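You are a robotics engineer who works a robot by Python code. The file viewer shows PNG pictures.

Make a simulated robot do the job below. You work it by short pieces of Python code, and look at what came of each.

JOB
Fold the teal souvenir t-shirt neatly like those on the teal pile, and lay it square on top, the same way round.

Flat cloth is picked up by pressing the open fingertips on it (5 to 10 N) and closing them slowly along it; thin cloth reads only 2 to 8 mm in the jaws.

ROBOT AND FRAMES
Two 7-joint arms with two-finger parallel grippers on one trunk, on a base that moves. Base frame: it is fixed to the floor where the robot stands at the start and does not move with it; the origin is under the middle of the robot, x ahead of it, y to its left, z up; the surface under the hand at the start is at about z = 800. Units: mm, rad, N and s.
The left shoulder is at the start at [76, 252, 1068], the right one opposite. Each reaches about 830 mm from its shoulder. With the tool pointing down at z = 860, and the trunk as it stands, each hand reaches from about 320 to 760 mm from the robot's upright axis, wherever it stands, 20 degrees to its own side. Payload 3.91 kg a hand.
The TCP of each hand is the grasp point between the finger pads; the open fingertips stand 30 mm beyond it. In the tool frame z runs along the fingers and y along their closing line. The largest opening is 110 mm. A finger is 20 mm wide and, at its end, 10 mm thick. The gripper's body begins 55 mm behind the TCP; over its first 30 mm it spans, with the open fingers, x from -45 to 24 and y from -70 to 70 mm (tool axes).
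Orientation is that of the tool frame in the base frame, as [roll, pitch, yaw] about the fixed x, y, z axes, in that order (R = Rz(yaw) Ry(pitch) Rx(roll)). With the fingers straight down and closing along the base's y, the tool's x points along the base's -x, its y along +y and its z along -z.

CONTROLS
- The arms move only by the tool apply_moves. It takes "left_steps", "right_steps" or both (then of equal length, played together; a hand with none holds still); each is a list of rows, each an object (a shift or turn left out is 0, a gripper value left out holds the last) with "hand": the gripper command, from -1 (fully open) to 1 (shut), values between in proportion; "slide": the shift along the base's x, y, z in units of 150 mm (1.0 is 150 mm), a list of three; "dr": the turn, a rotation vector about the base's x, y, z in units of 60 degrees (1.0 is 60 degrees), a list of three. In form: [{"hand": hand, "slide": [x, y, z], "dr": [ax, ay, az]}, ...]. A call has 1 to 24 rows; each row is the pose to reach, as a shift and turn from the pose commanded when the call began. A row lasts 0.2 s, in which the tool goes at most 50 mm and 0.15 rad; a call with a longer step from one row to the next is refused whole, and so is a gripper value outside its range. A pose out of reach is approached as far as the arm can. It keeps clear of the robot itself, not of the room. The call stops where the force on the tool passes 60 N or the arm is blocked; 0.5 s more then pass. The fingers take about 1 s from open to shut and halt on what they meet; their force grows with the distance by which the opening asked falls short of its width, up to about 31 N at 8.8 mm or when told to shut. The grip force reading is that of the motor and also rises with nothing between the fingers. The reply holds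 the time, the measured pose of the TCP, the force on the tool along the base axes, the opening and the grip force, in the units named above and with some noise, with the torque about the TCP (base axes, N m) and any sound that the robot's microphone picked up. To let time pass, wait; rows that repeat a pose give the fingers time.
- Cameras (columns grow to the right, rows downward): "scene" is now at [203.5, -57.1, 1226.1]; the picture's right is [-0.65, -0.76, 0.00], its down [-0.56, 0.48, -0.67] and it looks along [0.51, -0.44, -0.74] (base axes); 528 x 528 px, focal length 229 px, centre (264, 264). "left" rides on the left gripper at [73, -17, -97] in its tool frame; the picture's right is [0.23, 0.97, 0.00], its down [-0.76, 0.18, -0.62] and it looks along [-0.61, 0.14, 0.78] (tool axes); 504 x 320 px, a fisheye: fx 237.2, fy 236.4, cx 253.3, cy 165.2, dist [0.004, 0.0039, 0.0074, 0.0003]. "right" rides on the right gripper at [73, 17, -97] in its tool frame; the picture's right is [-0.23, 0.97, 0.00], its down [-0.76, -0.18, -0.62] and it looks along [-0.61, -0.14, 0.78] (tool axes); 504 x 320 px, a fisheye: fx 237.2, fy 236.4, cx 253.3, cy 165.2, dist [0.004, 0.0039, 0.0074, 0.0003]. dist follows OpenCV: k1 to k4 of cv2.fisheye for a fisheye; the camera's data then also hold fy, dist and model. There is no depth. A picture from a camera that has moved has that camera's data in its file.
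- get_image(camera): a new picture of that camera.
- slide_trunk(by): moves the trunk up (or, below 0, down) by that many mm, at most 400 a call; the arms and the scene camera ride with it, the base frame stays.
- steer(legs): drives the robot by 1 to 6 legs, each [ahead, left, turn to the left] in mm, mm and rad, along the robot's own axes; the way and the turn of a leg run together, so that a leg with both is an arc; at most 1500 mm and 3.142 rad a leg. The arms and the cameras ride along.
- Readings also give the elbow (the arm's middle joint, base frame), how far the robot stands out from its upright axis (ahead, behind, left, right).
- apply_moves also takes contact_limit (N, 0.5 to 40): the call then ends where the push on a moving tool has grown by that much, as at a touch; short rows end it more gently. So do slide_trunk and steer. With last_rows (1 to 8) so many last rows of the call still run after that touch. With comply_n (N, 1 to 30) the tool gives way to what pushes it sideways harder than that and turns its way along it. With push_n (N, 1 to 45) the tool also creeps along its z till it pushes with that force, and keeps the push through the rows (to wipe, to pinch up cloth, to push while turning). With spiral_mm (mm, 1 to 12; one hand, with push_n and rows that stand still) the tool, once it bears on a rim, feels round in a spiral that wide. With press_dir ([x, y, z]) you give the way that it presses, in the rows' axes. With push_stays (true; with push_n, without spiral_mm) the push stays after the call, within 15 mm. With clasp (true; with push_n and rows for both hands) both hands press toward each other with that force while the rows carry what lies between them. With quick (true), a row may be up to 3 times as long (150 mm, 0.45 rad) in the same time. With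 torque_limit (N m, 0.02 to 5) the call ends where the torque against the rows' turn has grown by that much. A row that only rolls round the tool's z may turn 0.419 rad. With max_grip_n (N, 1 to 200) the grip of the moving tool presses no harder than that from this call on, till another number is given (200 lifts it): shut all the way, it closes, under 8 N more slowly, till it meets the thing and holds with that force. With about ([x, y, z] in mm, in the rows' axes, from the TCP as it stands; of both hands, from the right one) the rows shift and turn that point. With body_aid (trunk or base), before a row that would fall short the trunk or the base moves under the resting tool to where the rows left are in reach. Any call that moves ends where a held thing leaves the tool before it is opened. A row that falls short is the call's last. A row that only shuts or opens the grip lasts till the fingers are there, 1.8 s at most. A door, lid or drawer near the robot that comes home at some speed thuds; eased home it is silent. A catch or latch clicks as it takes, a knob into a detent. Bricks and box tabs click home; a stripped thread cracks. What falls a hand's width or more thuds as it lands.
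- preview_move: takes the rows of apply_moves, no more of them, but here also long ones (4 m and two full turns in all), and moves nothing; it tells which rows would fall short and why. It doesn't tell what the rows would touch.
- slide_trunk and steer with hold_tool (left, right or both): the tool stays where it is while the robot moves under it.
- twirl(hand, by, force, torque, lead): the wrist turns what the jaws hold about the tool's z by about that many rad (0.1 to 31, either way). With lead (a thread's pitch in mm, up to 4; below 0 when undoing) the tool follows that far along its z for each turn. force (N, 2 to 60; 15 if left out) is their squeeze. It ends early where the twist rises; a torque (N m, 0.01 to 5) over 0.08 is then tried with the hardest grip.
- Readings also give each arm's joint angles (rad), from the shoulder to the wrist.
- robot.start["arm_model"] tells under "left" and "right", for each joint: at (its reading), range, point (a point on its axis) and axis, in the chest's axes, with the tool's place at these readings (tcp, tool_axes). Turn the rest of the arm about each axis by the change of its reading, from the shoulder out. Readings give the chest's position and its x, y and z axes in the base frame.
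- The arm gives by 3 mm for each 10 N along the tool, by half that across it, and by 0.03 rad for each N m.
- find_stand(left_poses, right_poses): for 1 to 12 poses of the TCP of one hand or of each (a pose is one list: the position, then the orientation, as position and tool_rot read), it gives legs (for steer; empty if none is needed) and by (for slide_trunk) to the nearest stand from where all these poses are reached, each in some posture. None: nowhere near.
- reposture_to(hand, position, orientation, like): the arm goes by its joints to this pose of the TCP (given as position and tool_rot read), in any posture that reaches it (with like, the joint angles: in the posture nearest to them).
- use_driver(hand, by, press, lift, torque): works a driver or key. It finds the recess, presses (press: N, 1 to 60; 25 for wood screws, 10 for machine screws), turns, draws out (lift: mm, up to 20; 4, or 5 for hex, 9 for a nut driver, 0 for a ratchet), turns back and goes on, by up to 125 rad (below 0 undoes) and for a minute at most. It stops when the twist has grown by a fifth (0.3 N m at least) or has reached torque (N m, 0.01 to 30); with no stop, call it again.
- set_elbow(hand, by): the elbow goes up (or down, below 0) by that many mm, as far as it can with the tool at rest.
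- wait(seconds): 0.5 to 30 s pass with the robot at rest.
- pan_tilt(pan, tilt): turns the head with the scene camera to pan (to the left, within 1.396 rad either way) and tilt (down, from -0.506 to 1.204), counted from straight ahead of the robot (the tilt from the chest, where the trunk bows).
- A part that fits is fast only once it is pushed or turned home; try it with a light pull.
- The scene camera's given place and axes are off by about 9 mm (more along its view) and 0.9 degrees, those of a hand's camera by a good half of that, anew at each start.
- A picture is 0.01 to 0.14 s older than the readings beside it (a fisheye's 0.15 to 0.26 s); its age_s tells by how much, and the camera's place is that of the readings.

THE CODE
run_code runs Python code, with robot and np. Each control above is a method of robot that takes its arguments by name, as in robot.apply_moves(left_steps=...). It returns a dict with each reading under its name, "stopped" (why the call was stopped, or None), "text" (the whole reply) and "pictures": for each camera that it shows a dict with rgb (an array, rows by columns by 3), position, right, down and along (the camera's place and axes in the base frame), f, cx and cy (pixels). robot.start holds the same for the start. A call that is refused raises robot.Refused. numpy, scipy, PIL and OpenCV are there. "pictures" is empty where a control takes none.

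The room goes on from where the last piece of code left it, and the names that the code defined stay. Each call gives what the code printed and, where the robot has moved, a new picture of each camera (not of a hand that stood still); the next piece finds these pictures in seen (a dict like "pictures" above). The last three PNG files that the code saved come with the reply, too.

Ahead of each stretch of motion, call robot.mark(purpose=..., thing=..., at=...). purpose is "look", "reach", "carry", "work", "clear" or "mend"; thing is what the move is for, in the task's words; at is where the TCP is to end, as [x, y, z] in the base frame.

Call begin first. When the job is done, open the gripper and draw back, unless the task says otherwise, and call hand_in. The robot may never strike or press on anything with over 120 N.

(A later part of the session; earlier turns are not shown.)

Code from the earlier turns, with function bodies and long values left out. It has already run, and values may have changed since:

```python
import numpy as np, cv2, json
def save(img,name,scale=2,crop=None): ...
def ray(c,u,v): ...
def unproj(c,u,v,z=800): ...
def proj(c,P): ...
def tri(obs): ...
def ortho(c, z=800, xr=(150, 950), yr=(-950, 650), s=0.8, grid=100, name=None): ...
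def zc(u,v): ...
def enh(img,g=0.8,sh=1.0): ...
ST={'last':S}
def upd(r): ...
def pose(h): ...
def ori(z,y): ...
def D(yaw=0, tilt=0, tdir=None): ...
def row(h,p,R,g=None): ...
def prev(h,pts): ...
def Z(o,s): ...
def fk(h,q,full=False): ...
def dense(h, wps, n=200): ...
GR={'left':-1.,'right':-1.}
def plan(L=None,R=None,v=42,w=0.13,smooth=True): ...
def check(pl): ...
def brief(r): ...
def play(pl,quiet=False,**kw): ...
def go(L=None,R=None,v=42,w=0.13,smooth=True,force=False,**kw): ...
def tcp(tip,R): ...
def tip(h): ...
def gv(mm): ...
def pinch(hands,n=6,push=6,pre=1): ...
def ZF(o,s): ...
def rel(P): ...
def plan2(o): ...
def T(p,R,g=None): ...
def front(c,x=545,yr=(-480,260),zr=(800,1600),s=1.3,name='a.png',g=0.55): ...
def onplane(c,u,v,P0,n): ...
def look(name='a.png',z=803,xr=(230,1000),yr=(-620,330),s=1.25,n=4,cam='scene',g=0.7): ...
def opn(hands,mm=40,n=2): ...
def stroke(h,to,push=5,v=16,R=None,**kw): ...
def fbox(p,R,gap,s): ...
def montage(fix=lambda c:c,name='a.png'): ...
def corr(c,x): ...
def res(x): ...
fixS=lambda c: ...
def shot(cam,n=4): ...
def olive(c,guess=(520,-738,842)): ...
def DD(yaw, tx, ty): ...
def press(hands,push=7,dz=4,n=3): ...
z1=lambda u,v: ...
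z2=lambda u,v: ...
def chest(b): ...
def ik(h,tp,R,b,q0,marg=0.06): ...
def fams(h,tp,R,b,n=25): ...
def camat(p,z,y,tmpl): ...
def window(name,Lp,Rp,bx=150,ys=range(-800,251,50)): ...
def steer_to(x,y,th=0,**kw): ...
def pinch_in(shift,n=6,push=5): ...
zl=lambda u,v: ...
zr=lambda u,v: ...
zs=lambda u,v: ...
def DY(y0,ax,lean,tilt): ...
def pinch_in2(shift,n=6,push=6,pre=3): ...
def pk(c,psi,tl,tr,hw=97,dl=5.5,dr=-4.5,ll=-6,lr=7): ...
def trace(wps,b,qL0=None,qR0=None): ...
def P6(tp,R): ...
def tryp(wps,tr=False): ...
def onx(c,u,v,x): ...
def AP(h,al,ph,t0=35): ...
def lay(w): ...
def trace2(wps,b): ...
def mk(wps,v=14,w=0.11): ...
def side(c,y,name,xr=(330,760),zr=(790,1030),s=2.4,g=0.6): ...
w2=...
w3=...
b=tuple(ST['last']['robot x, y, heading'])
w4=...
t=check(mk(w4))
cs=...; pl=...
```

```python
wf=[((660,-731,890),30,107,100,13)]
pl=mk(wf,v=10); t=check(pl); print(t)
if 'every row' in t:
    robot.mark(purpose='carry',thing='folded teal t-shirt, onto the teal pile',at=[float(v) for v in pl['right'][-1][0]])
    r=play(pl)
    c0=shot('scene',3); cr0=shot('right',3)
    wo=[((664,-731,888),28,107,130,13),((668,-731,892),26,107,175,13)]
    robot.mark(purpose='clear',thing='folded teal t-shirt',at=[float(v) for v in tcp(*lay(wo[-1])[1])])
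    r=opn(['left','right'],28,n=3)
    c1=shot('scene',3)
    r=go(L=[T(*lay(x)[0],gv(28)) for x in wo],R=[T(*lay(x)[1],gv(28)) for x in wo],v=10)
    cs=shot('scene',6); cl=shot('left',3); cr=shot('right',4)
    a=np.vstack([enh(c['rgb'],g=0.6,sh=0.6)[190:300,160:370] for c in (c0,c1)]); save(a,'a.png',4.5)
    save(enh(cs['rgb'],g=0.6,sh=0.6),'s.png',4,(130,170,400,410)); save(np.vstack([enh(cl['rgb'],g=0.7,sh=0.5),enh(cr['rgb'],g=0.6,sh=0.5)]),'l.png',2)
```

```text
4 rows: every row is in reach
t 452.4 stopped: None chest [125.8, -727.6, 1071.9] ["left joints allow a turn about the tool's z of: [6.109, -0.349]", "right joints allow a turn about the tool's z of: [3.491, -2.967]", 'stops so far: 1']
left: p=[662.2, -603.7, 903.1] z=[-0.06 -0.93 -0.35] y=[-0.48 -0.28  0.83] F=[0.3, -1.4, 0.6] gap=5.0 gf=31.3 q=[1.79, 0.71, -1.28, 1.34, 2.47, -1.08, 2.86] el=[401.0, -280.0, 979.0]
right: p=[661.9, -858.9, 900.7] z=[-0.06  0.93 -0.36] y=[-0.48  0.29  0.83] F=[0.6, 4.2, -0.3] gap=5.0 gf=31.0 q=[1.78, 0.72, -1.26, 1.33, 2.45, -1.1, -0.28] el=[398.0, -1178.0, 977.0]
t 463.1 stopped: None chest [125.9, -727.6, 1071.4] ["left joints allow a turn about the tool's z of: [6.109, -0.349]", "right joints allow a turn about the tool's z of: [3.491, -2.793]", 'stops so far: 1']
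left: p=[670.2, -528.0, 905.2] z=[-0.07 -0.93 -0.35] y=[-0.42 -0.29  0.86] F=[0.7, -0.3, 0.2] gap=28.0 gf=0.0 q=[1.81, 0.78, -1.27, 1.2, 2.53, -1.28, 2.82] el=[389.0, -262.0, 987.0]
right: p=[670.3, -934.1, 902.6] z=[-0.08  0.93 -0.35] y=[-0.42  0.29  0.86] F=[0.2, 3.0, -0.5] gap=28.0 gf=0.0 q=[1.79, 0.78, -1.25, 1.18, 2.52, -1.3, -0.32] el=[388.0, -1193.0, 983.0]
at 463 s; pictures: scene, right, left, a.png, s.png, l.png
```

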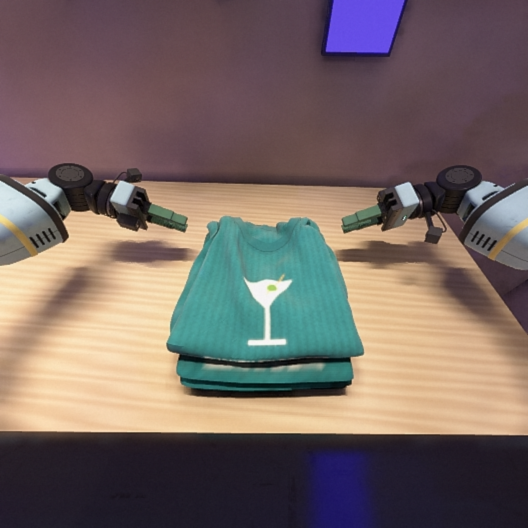

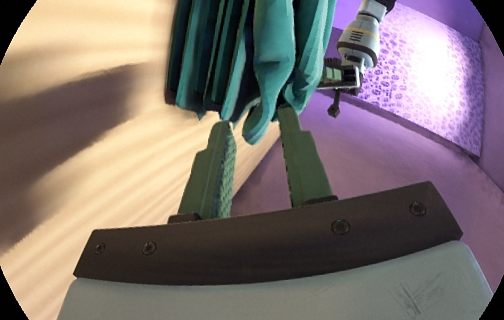

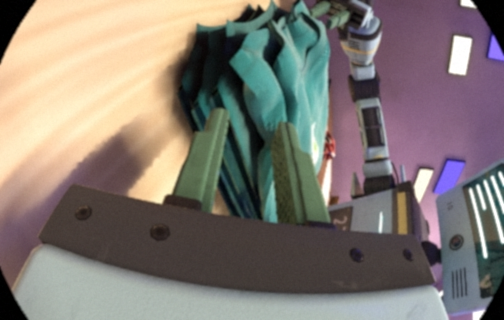

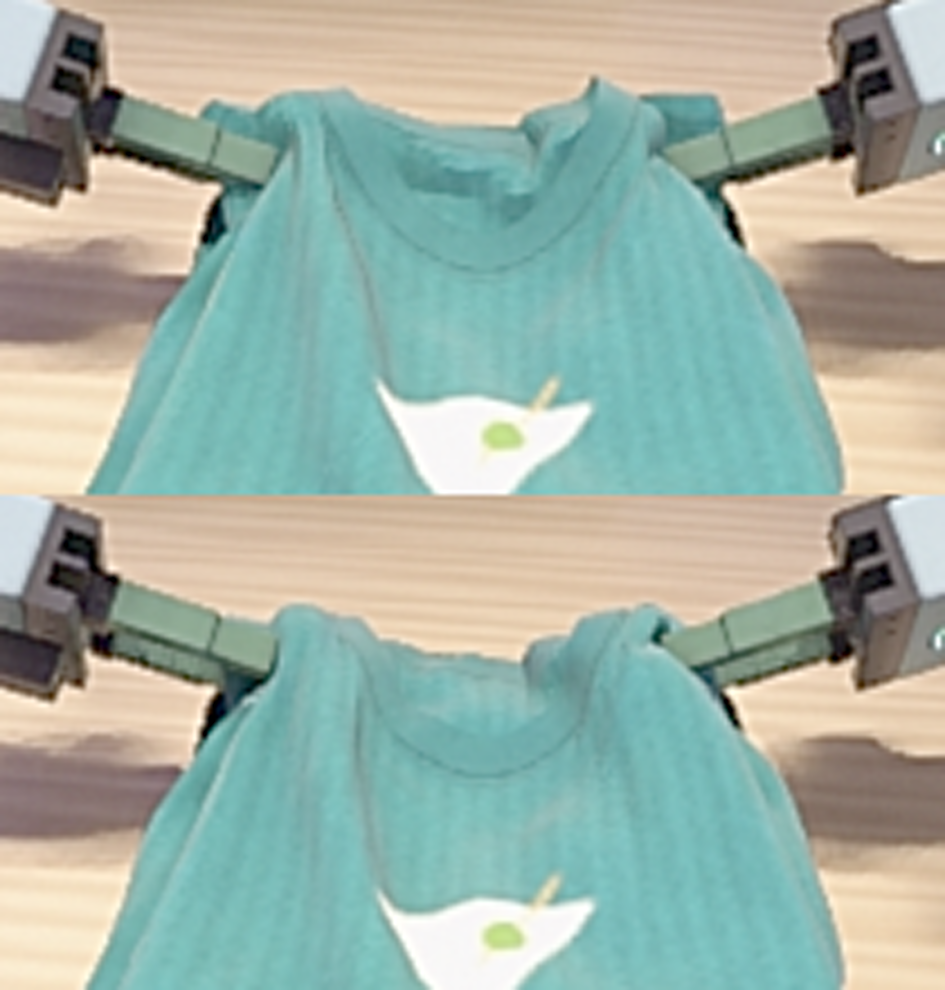

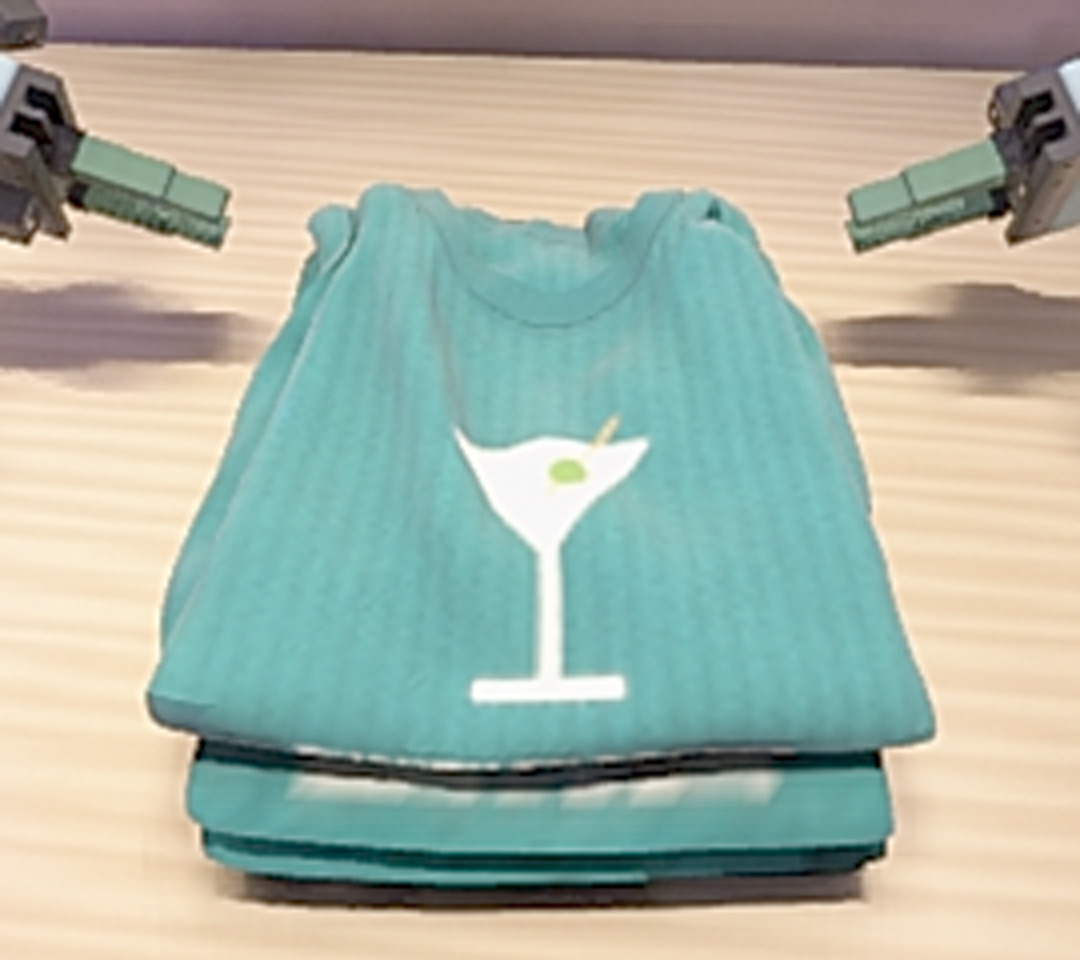

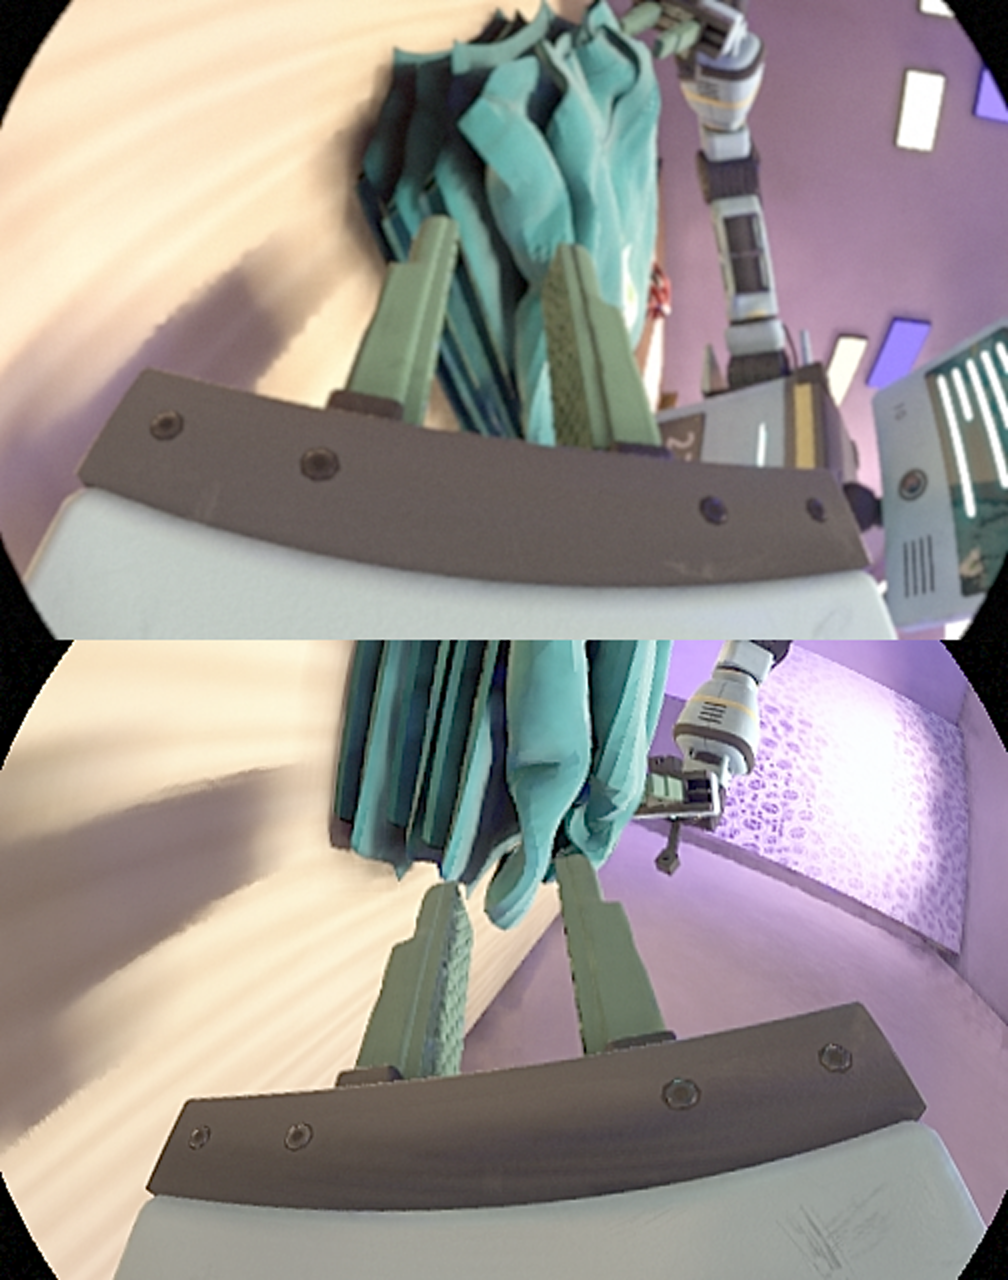

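```python
cs=shot('scene',10); cl=shot('left',6); cr=shot('right',6)
ortho(dict(cs,rgb=enh(cs['rgb'],g=0.8,sh=0.8)),z=880,xr=(330,790),yr=(-930,-530),s=2.3,grid=50,name='a.png')
side(cr,-845,'r.png',xr=(520,770),zr=(790,960),s=4)
save(enh(cl['rgb'],g=0.7,sh=0.7),'l.png',5,(160,0,370,210))
print(cl['position'],cr['position'])
```

```text
[ 750.6 -448.   951.7] [  604.2 -1035.8   924.8]
at 463 s; pictures: a.png, r.png, l.png
```

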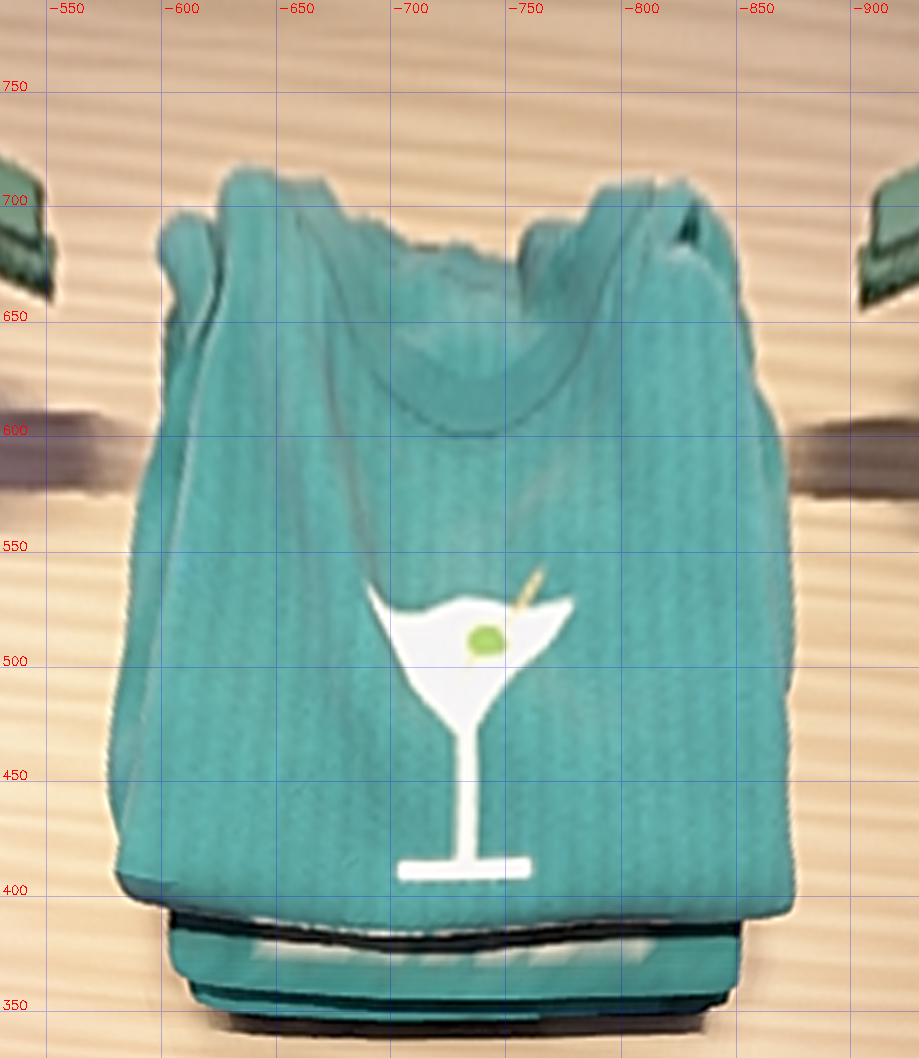

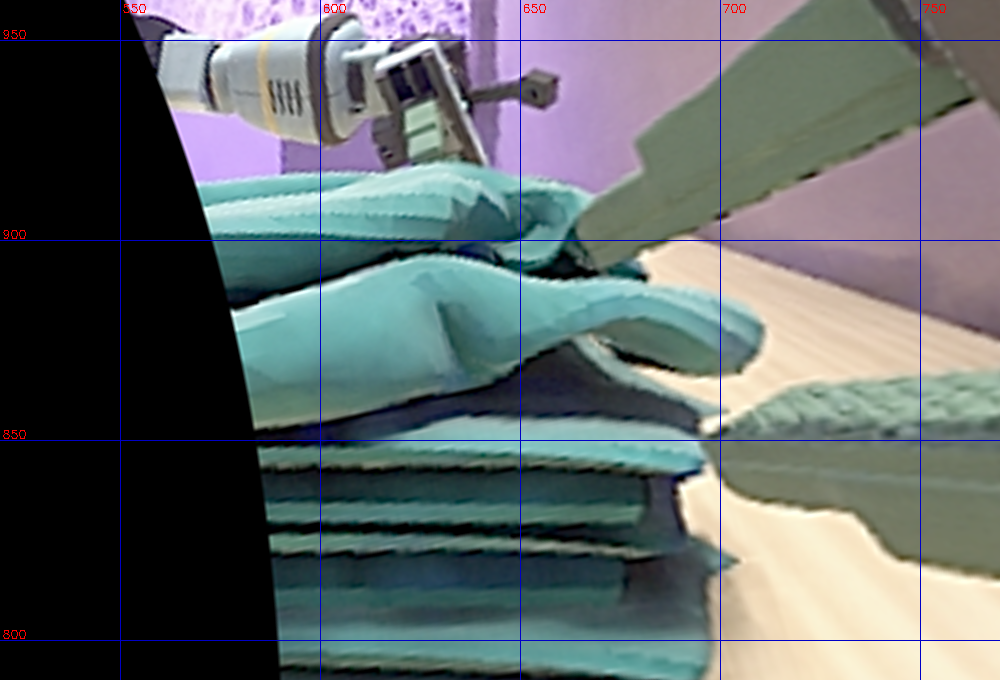

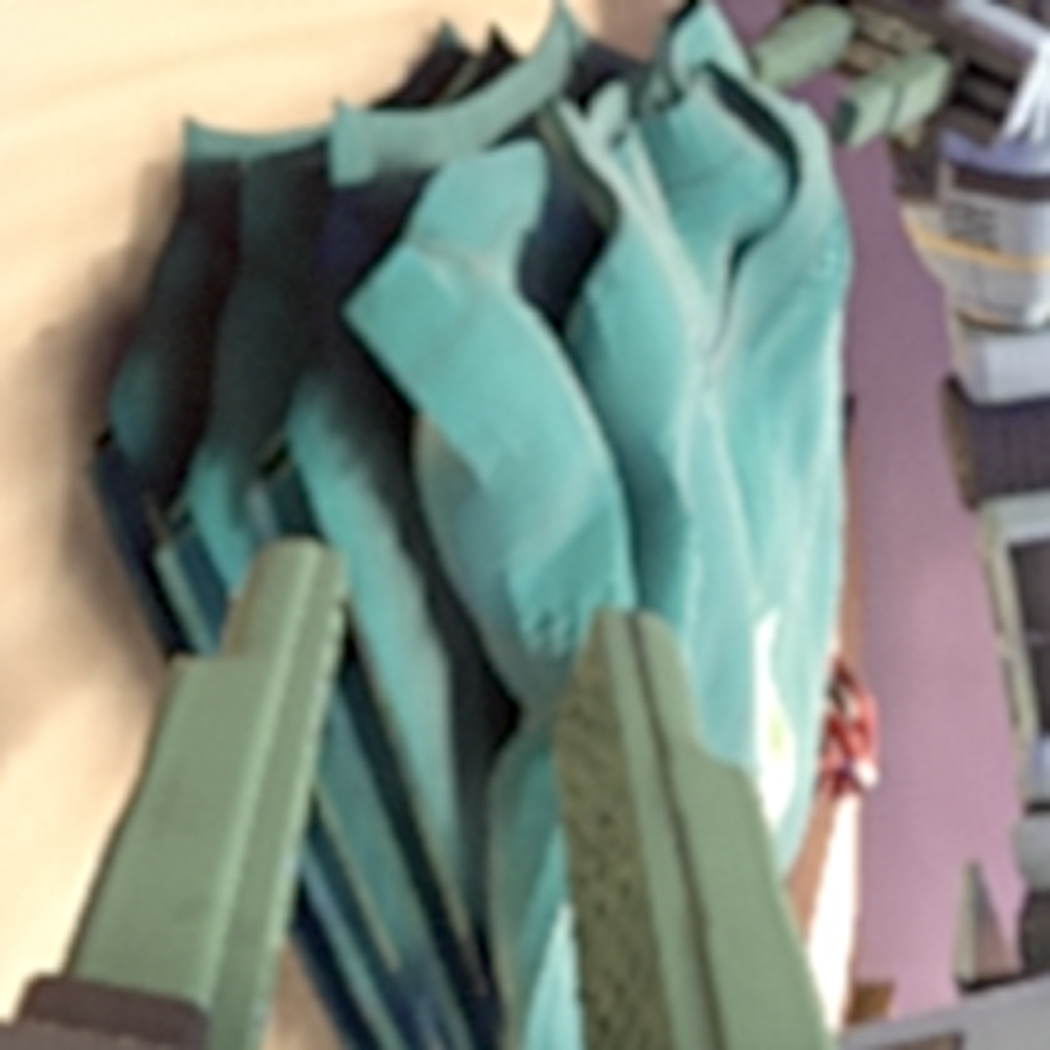

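```python
side(cl,-628,'l.png',xr=(520,770),zr=(790,960),s=4)
save(enh(cs['rgb'],g=0.8,sh=0.9),'s.png',8,(195,205,335,290))
save(enh(cr['rgb'],g=0.7,sh=0.7),'r.png',7,(210,0,360,160))
for nm,o in (('hemL',[(cs,209,222),(cl,229,62.4)]),('shL',[(cs,222,218),(cl,273,68)]),('neckL',[(cs,240,217.5),(cl,268,22)]),('neckR',[(cs,291,218),(cl,301,1)])):
    print(nm,tri(o))
```

```text
hemL (array([ 702.5, -597.2,  869.3]), array([2.7, 2.7]))
shL (array([ 684.5, -631.9,  891.8]), array([5.8, 5.8]))
neckL (array([ 713.6, -671.9,  877. ]), array([0.3, 0.3]))
neckR (array([ 715.3, -794. ,  883.3]), array([7.7, 7.7]))
at 463 s; pictures: l.png, s.png, r.png
```

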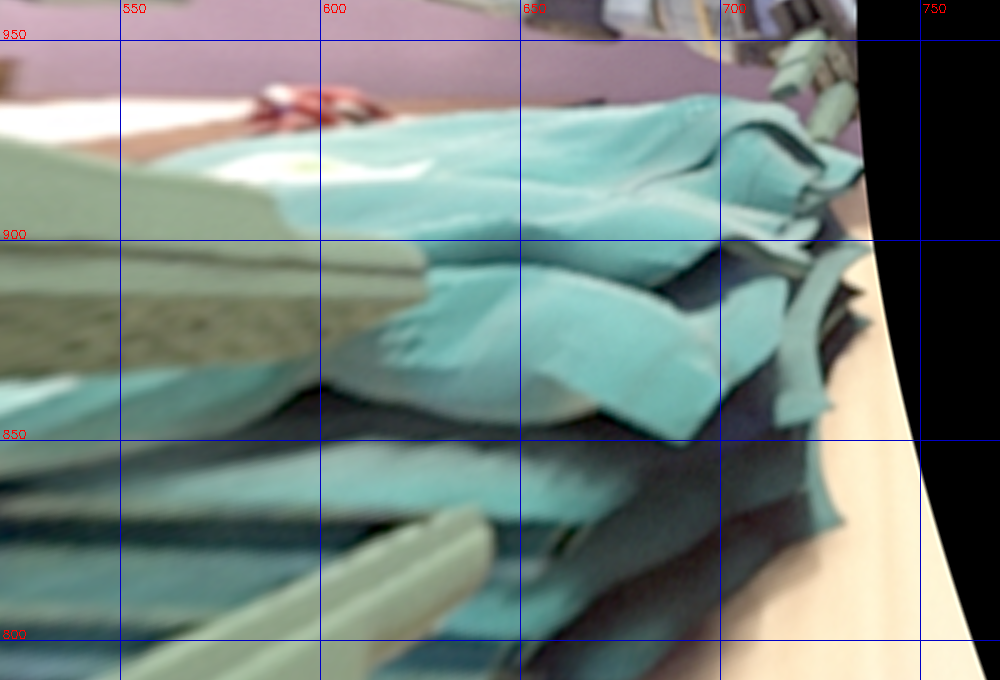

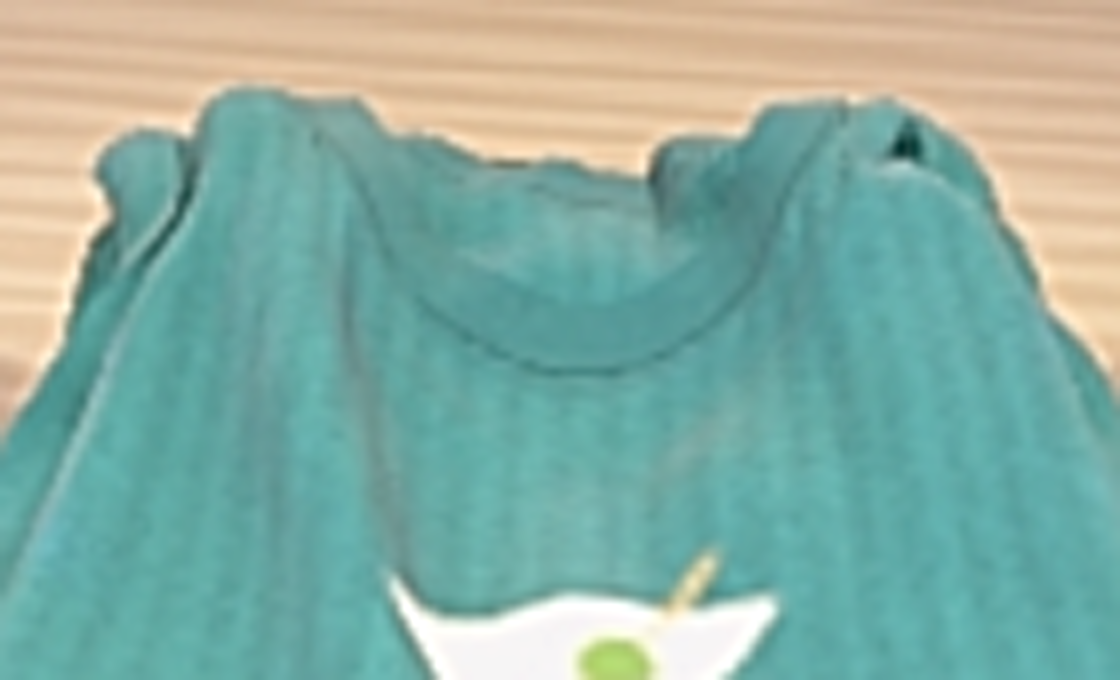

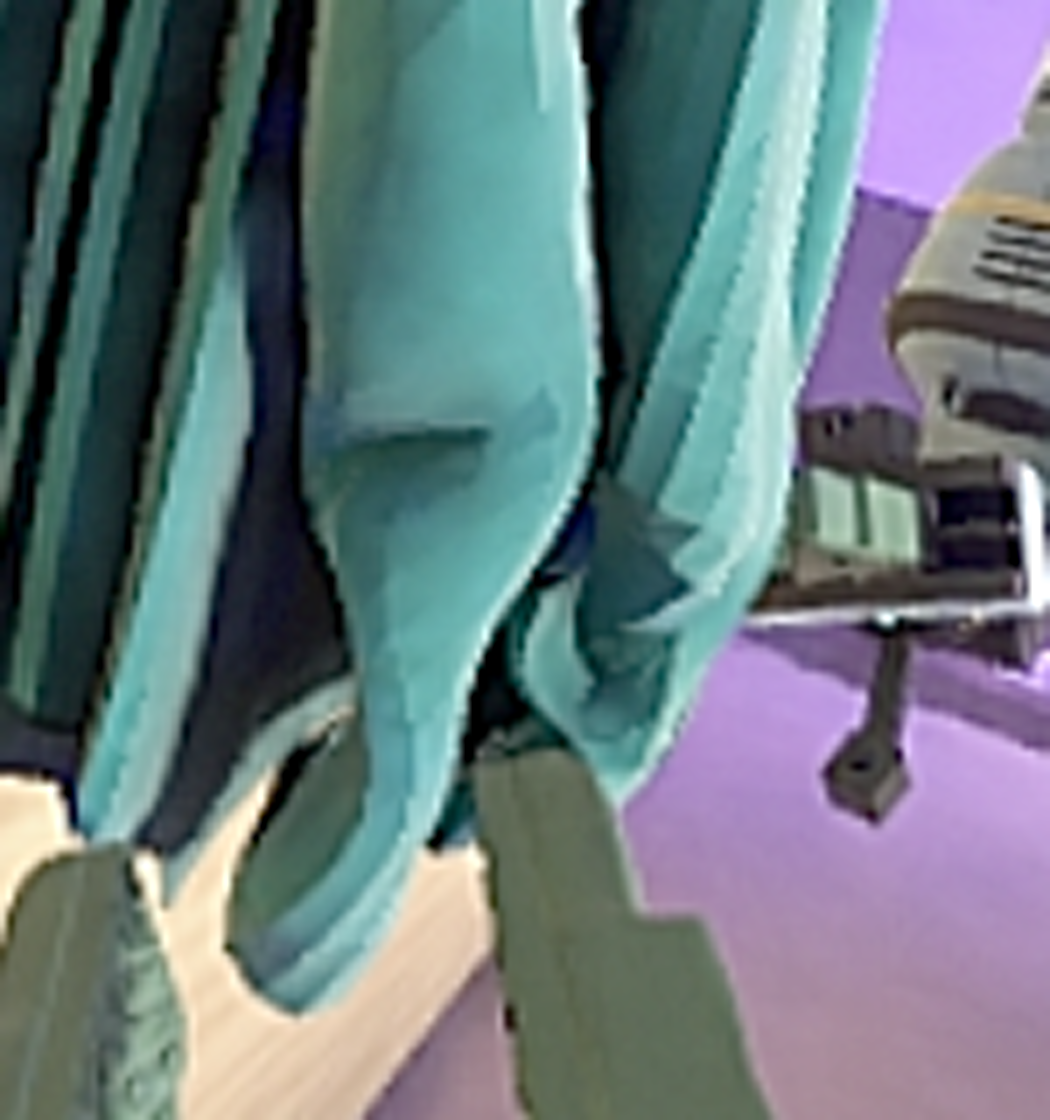

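```python
ws=[((662,-730,935),55,95,160,28),((652,-730,945),80,90,100,46),((648,-730,925),90,90,66,52)]
trace2(ws,b)
pl=plan([T(*lay(x)[0],gv(24)) for x in ws],[T(*lay(x)[1],gv(24)) for x in ws],v=30,w=0.13); t=check(pl); print(t)
if 'every row' in t:
    robot.mark(purpose='reach',thing='shoulders of the folded teal t-shirt',at=[float(v) for v in pl['right'][-1][0]])
    r=play(pl)
    cs=shot('scene',6); cl=shot('left',4); cr=shot('right',4)
    save(enh(cs['rgb'],g=0.7,sh=0.6),'s.png',4,(130,130,400,410)); save(enh(cl['rgb'],g=0.8,sh=0.5),'l.png',2); save(enh(cr['rgb'],g=0.7,sh=0.5),'r.png',2)
```

```text
((662, -730, 935), 55, 95, 160, 28)
   l e=0 a=0 q=[1.91, 0.7, -1.22, 1.13, 2.44, -1.46, 2.42] el=[414.0, -285.0, 1008.0] wr=[707.0, -376.0, 1031.0] z=[-0.21, -0.88, -0.43]
   r e=0 a=0 q=[1.9, 0.68, -1.2, 1.11, 2.42, -1.49, -0.73] el=[412.0, -1169.0, 1005.0] wr=[707.0, -1084.0, 1029.0] z=[-0.21, 0.88, -0.43]
((652, -730, 945), 80, 90, 100, 46)
   l e=0 a=0 q=[2.05, 0.63, -1.29, 1.35, 2.12, -1.36, 2.35] el=[431.0, -304.0, 1044.0] wr=[679.0, -477.0, 1103.0] z=[-0.12, -0.69, -0.71]
   r e=0 a=0 q=[2.04, 0.62, -1.27, 1.34, 2.11, -1.38, -0.8] el=[428.0, -1151.0, 1040.0] wr=[679.0, -983.0, 1101.0] z=[-0.12, 0.69, -0.71]
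((648, -730, 925), 90, 90, 66, 52)
   l e=0 a=0 q=[2.08, 0.61, -1.36, 1.51, 1.93, -1.23, 2.43] el=[435.0, -311.0, 1049.0] wr=[648.0, -528.0, 1100.0] z=[-0.0, -0.62, -0.79]
   r e=0 a=0 q=[2.06, 0.6, -1.33, 1.5, 1.92, -1.25, -0.72] el=[432.0, -1145.0, 1044.0] wr=[648.0, -931.0, 1098.0] z=[-0.0, 0.62, -0.79]
10 rows: every row is in reach
t 466.2 stopped: None chest [126.1, -727.6, 1070.9] ["left joints allow a turn about the tool's z of: [5.411, -1.047]", "right joints allow a turn about the tool's z of: [4.189, -2.269]", 'stops so far: 1']
left: p=[648.4, -645.1, 949.4] z=[-0.   -0.61 -0.79] y=[-1.  0.  0.] F=[0.3, -0.2, 0.0] gap=25.1 gf=0.1 q=[2.09, 0.6, -1.39, 1.5, 1.95, -1.22, 2.42] el=[434.0, -312.0, 1054.0]
right: p=[648.5, -814.8, 948.9] z=[-0.    0.61 -0.79] y=[-1. -0.  0.] F=[0.8, 1.7, -0.3] gap=25.1 gf=0.0 q=[2.08, 0.61, -1.36, 1.5, 1.94, -1.23, -0.73] el=[433.0, -1146.0, 1049.0]
at 466 s; pictures: scene, right, left, s.png, l.png, r.png
```

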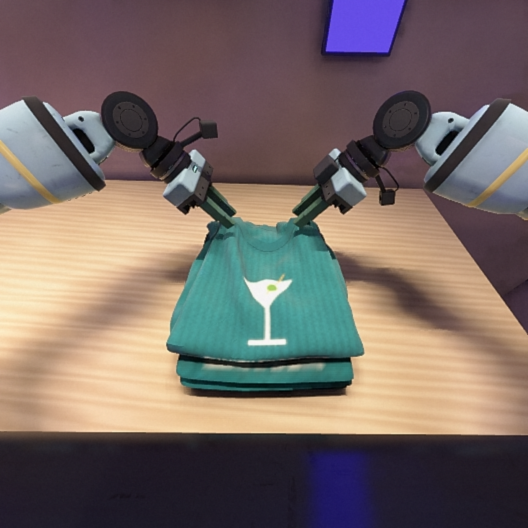

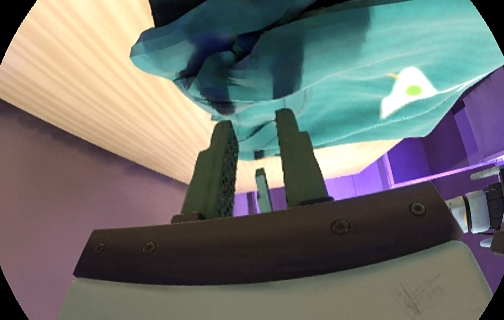

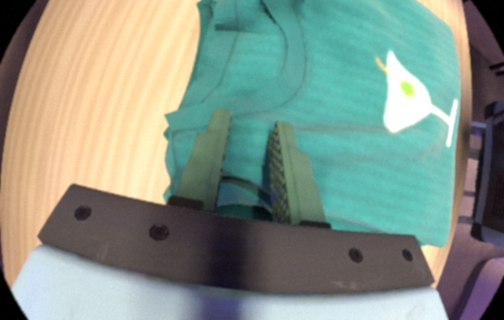

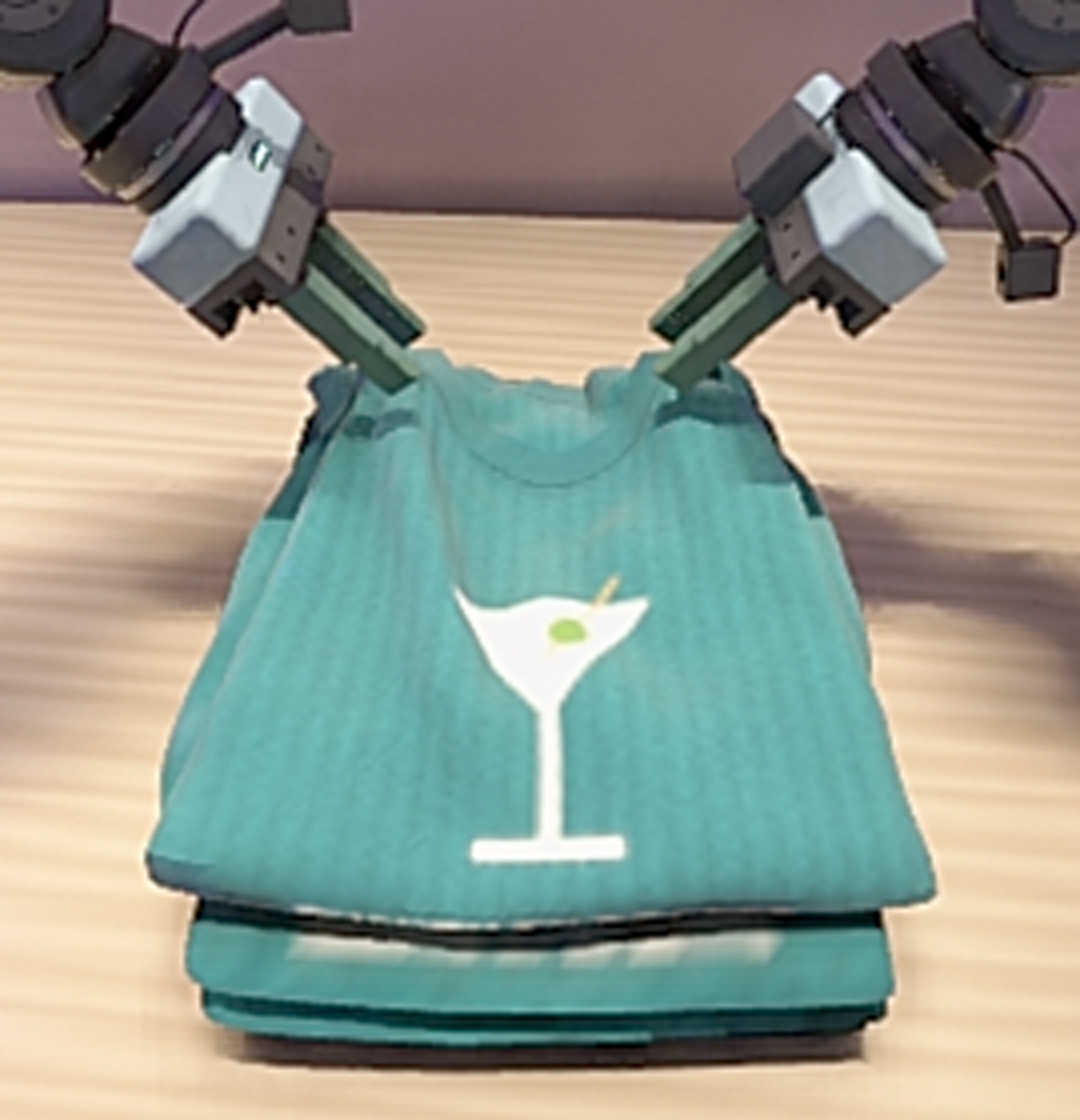

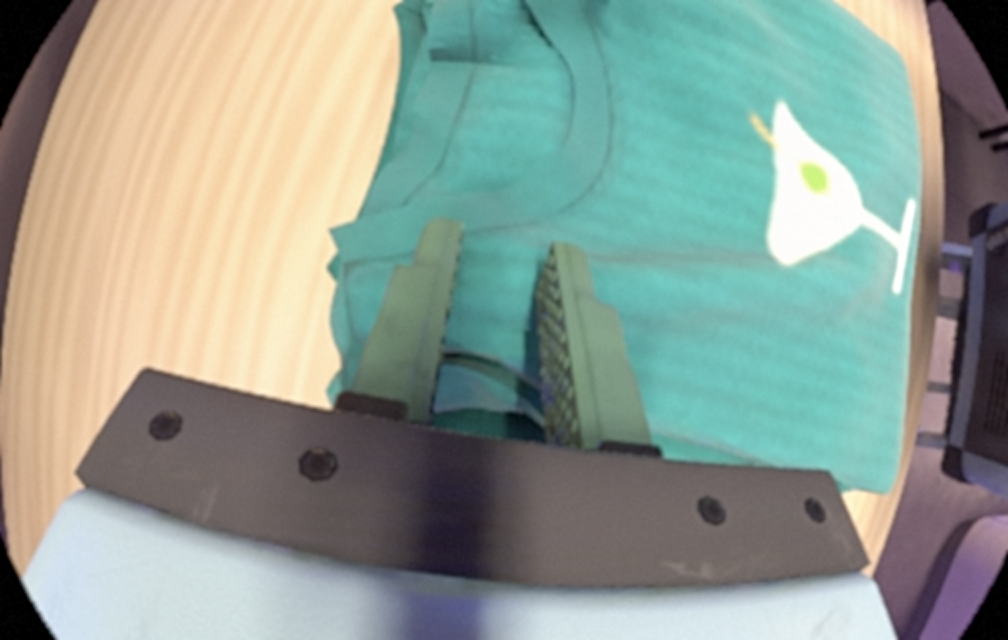

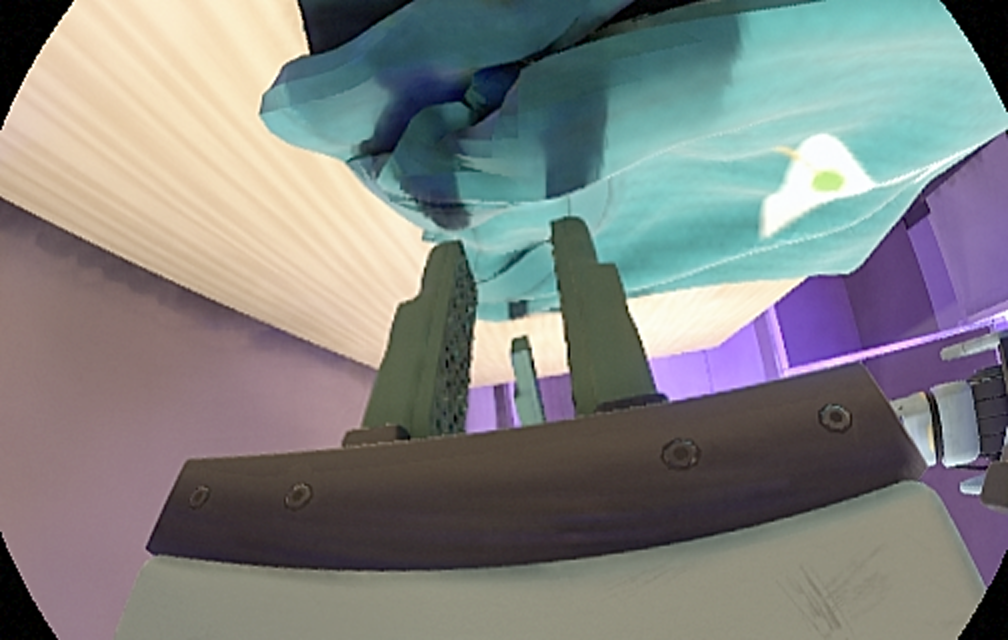

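```python
wd=[((654,-730,885),90,90,64,52)]
robot.mark(purpose='work',thing='smooth the shoulders of the folded teal t-shirt',at=[float(v) for v in tcp(*lay(((654,-730,872),90,90,64,52))[1])])
r=go(L=[T(*lay(x)[0],gv(25)) for x in wd],R=[T(*lay(x)[1],gv(25)) for x in wd],v=14)
r=upd(robot.apply_moves(**{h+'_steps':[{'hand':float(GR[h]),'slide':[0,0,-2/150]}]*3 for h in ('left','right')},push_n=3,press_dir=[0,0,-1])); brief(r)
print(tip('left'),tip('right'))
cs=shot('scene',6); cl=shot('left',4); cr=shot('right',4)
save(enh(cs['rgb'],g=0.7,sh=0.6),'s.png',4,(130,130,400,410)); save(enh(cl['rgb'],g=0.8,sh=0.5),'l.png',2); save(enh(cr['rgb'],g=0.7,sh=0.5),'r.png',2)
```

```text
t 467.4 stopped: None chest [125.9, -727.8, 1070.9] ["left joints allow a turn about the tool's z of: [5.411, -0.698]", "right joints allow a turn about the tool's z of: [4.189, -2.269]", 'stops so far: 1']
left: p=[652.9, -647.9, 911.3] z=[ 0.   -0.62 -0.79] y=[-1. -0. -0.] F=[0.2, 0.0, 1.4] gap=25.1 gf=0.1 q=[2.02, 0.59, -1.4, 1.48, 1.91, -1.17, 2.38] el=[434.0, -314.0, 1033.0]
right: p=[654.3, -812.3, 908.7] z=[ 0.    0.61 -0.79] y=[-1.  0. -0.] F=[0.5, 1.9, 0.7] gap=25.1 gf=0.0 q=[2.0, 0.6, -1.37, 1.48, 1.89, -1.18, -0.77] el=[433.0, -1142.0, 1028.0]
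t 468.7 stopped: None chest [125.9, -727.6, 1070.9] ["left joints allow a turn about the tool's z of: [5.411, -0.698]", "right joints allow a turn about the tool's z of: [4.189, -2.269]", 'stops so far: 1']
left: p=[653.1, -647.5, 909.1] z=[ 0.   -0.62 -0.79] y=[-1. -0. -0.] F=[0.2, 0.1, 1.3] gap=25.1 gf=0.2 q=[2.02, 0.59, -1.4, 1.48, 1.91, -1.16, 2.38] el=[434.0, -314.0, 1032.0]
right: p=[654.1, -812.0, 904.8] z=[ 0.    0.61 -0.79] y=[-1.  0. -0.] F=[0.8, 1.9, 0.6] gap=25.1 gf=0.1 q=[2.0, 0.6, -1.37, 1.48, 1.89, -1.18, -0.77] el=[433.0, -1142.0, 1026.0]
[ 653.18094777 -665.96438295  885.45555013] [ 654.17473869 -793.60644921  881.100386  ]
at 473 s; pictures: scene, right, left, s.png, l.png, r.png
```

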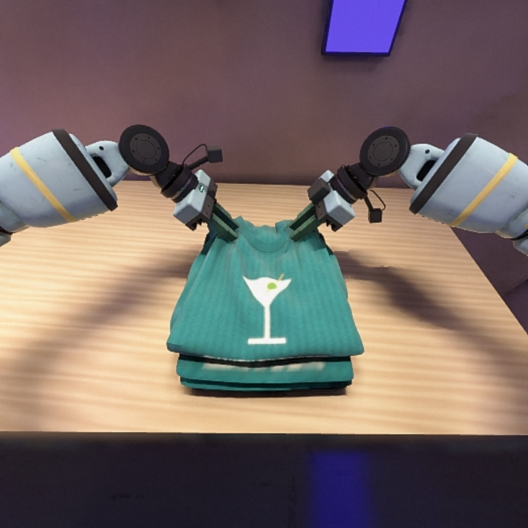

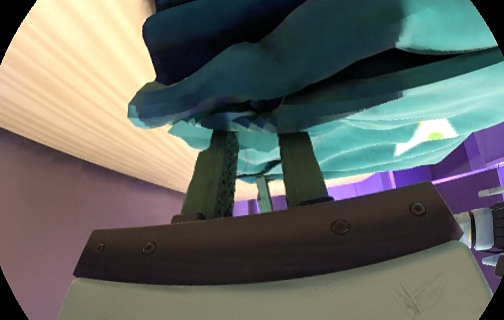

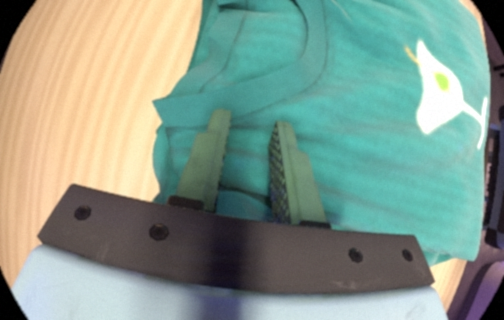

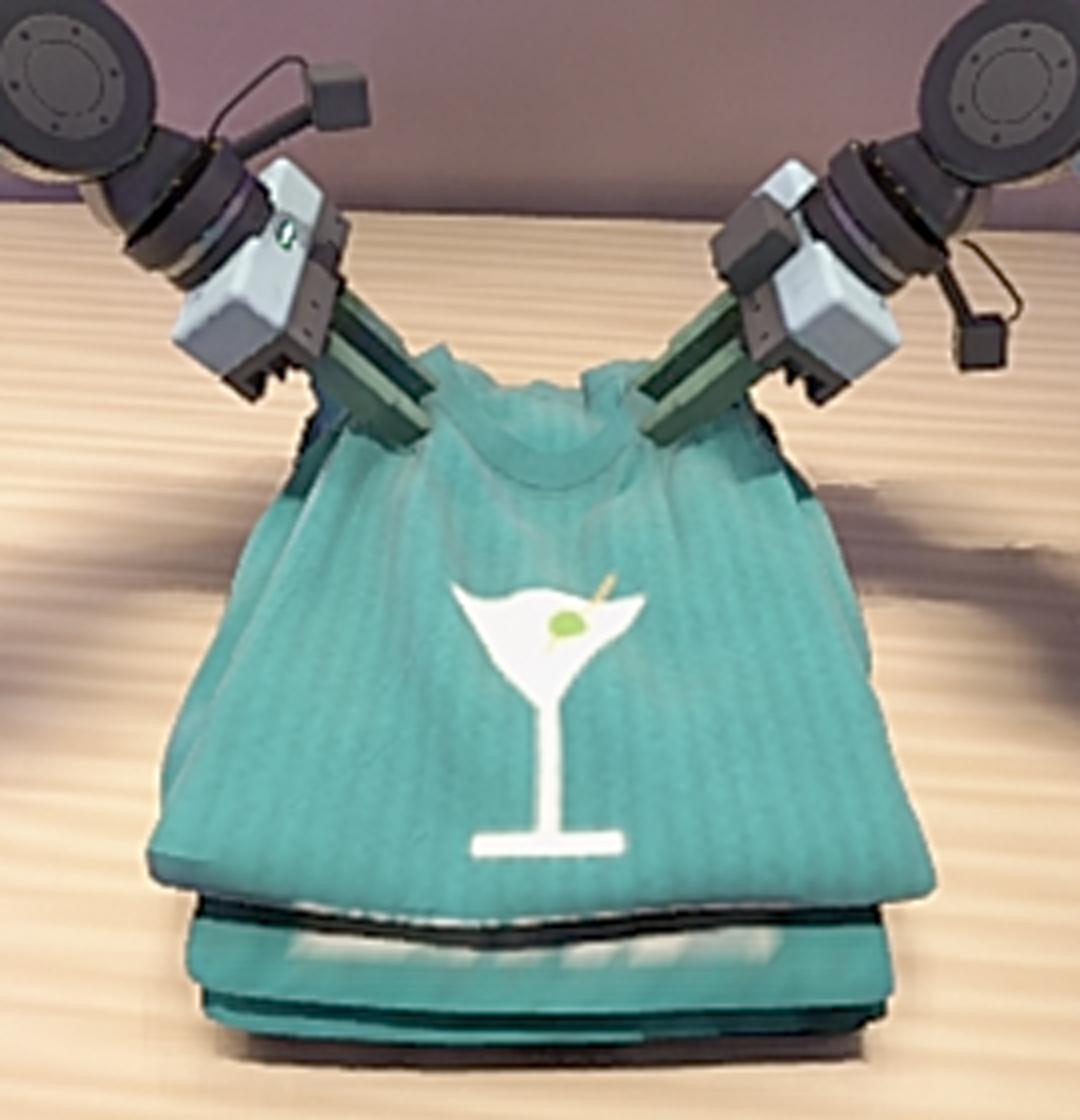

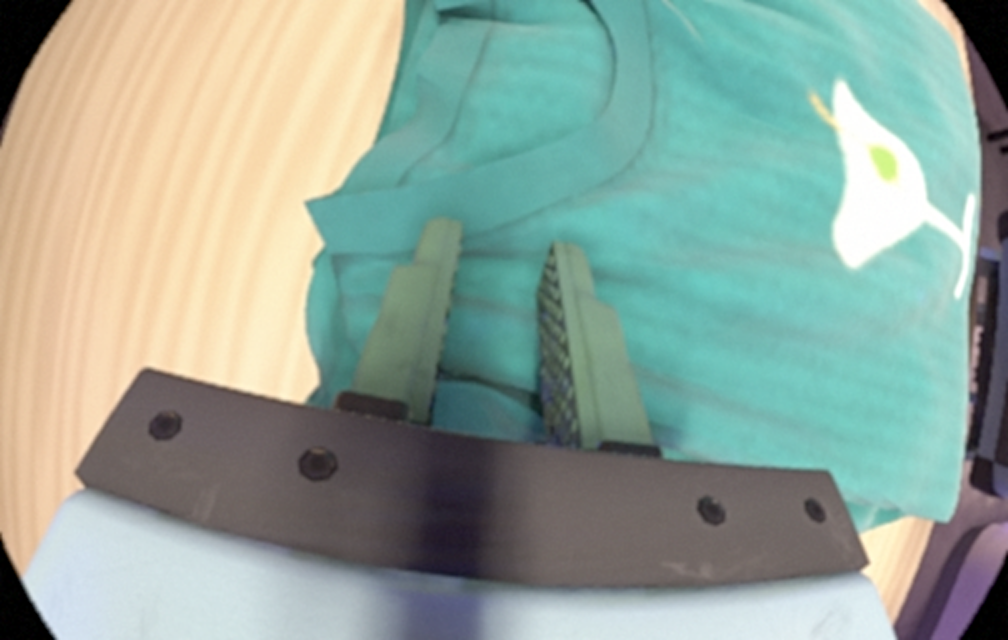

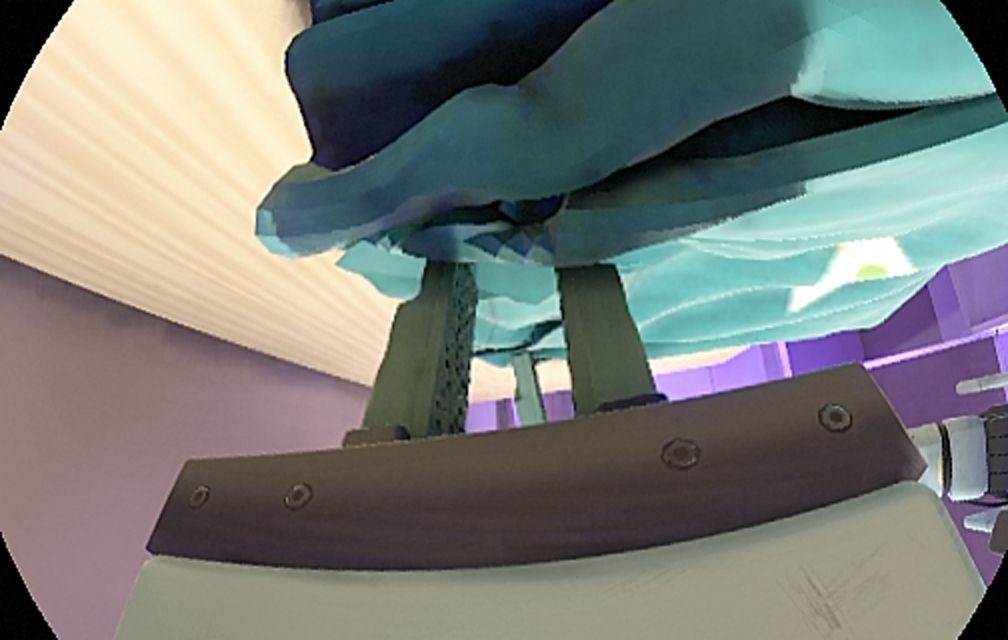

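```python
def sweep(d,n=6,push=3,dz=-3,dx=0):
    st={}
    for h,s in (('left',1),('right',-1)):
        dd=d[h] if isinstance(d,dict) else d
        st[h+'_steps']=[{'hand':float(GR[h]),'slide':[dx*(i+1)/n/150,s*dd*(i+1)/n/150,dz*min(1,(i+1)/2)/150]} for i in range(n)]
    r=upd(robot.apply_moves(**st,push_n=push,press_dir=[0,0,-1])); brief(r); print(tip('left'),tip('right')); return r
robot.mark(purpose='work',thing='smooth the shoulders of the folded teal t-shirt',at=[656.,-842.,900.])
r=sweep(30,dx=2)
cs=shot('scene',5); cl=shot('left',3); cr=shot('right',3)
save(enh(cs['rgb'],g=0.7,sh=0.6),'s.png',4,(130,130,400,410)); save(enh(cl['rgb'],g=0.8,sh=0.5),'l.png',2); save(enh(cr['rgb'],g=0.7,sh=0.5),'r.png',2)
```

```text
t 474.2 stopped: None chest [125.7, -727.3, 1071.0] ["left joints allow a turn about the tool's z of: [5.236, -0.698]", "right joints allow a turn about the tool's z of: [4.363, -2.094]", 'stops so far: 1']
left: p=[655.1, -617.5, 904.8] z=[ 0.   -0.62 -0.79] y=[-1. -0. -0.] F=[0.1, -2.2, 2.3] gap=24.9 gf=0.1 q=[2.0, 0.65, -1.38, 1.48, 1.92, -1.19, 2.32] el=[424.0, -297.0, 1028.0]
right: p=[656.0, -841.2, 899.3] z=[ 0.    0.62 -0.79] y=[-1.  0. -0.] F=[0.3, 5.1, 2.8] gap=25.1 gf=0.1 q=[1.97, 0.65, -1.35, 1.48, 1.9, -1.2, -0.83] el=[422.0, -1159.0, 1020.0]
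[ 655.24111691 -636.05860861  881.2297193 ] [ 656.07452624 -822.68818174  875.6926488 ]
at 482 s; pictures: scene, right, left, s.png, l.png, r.png
```

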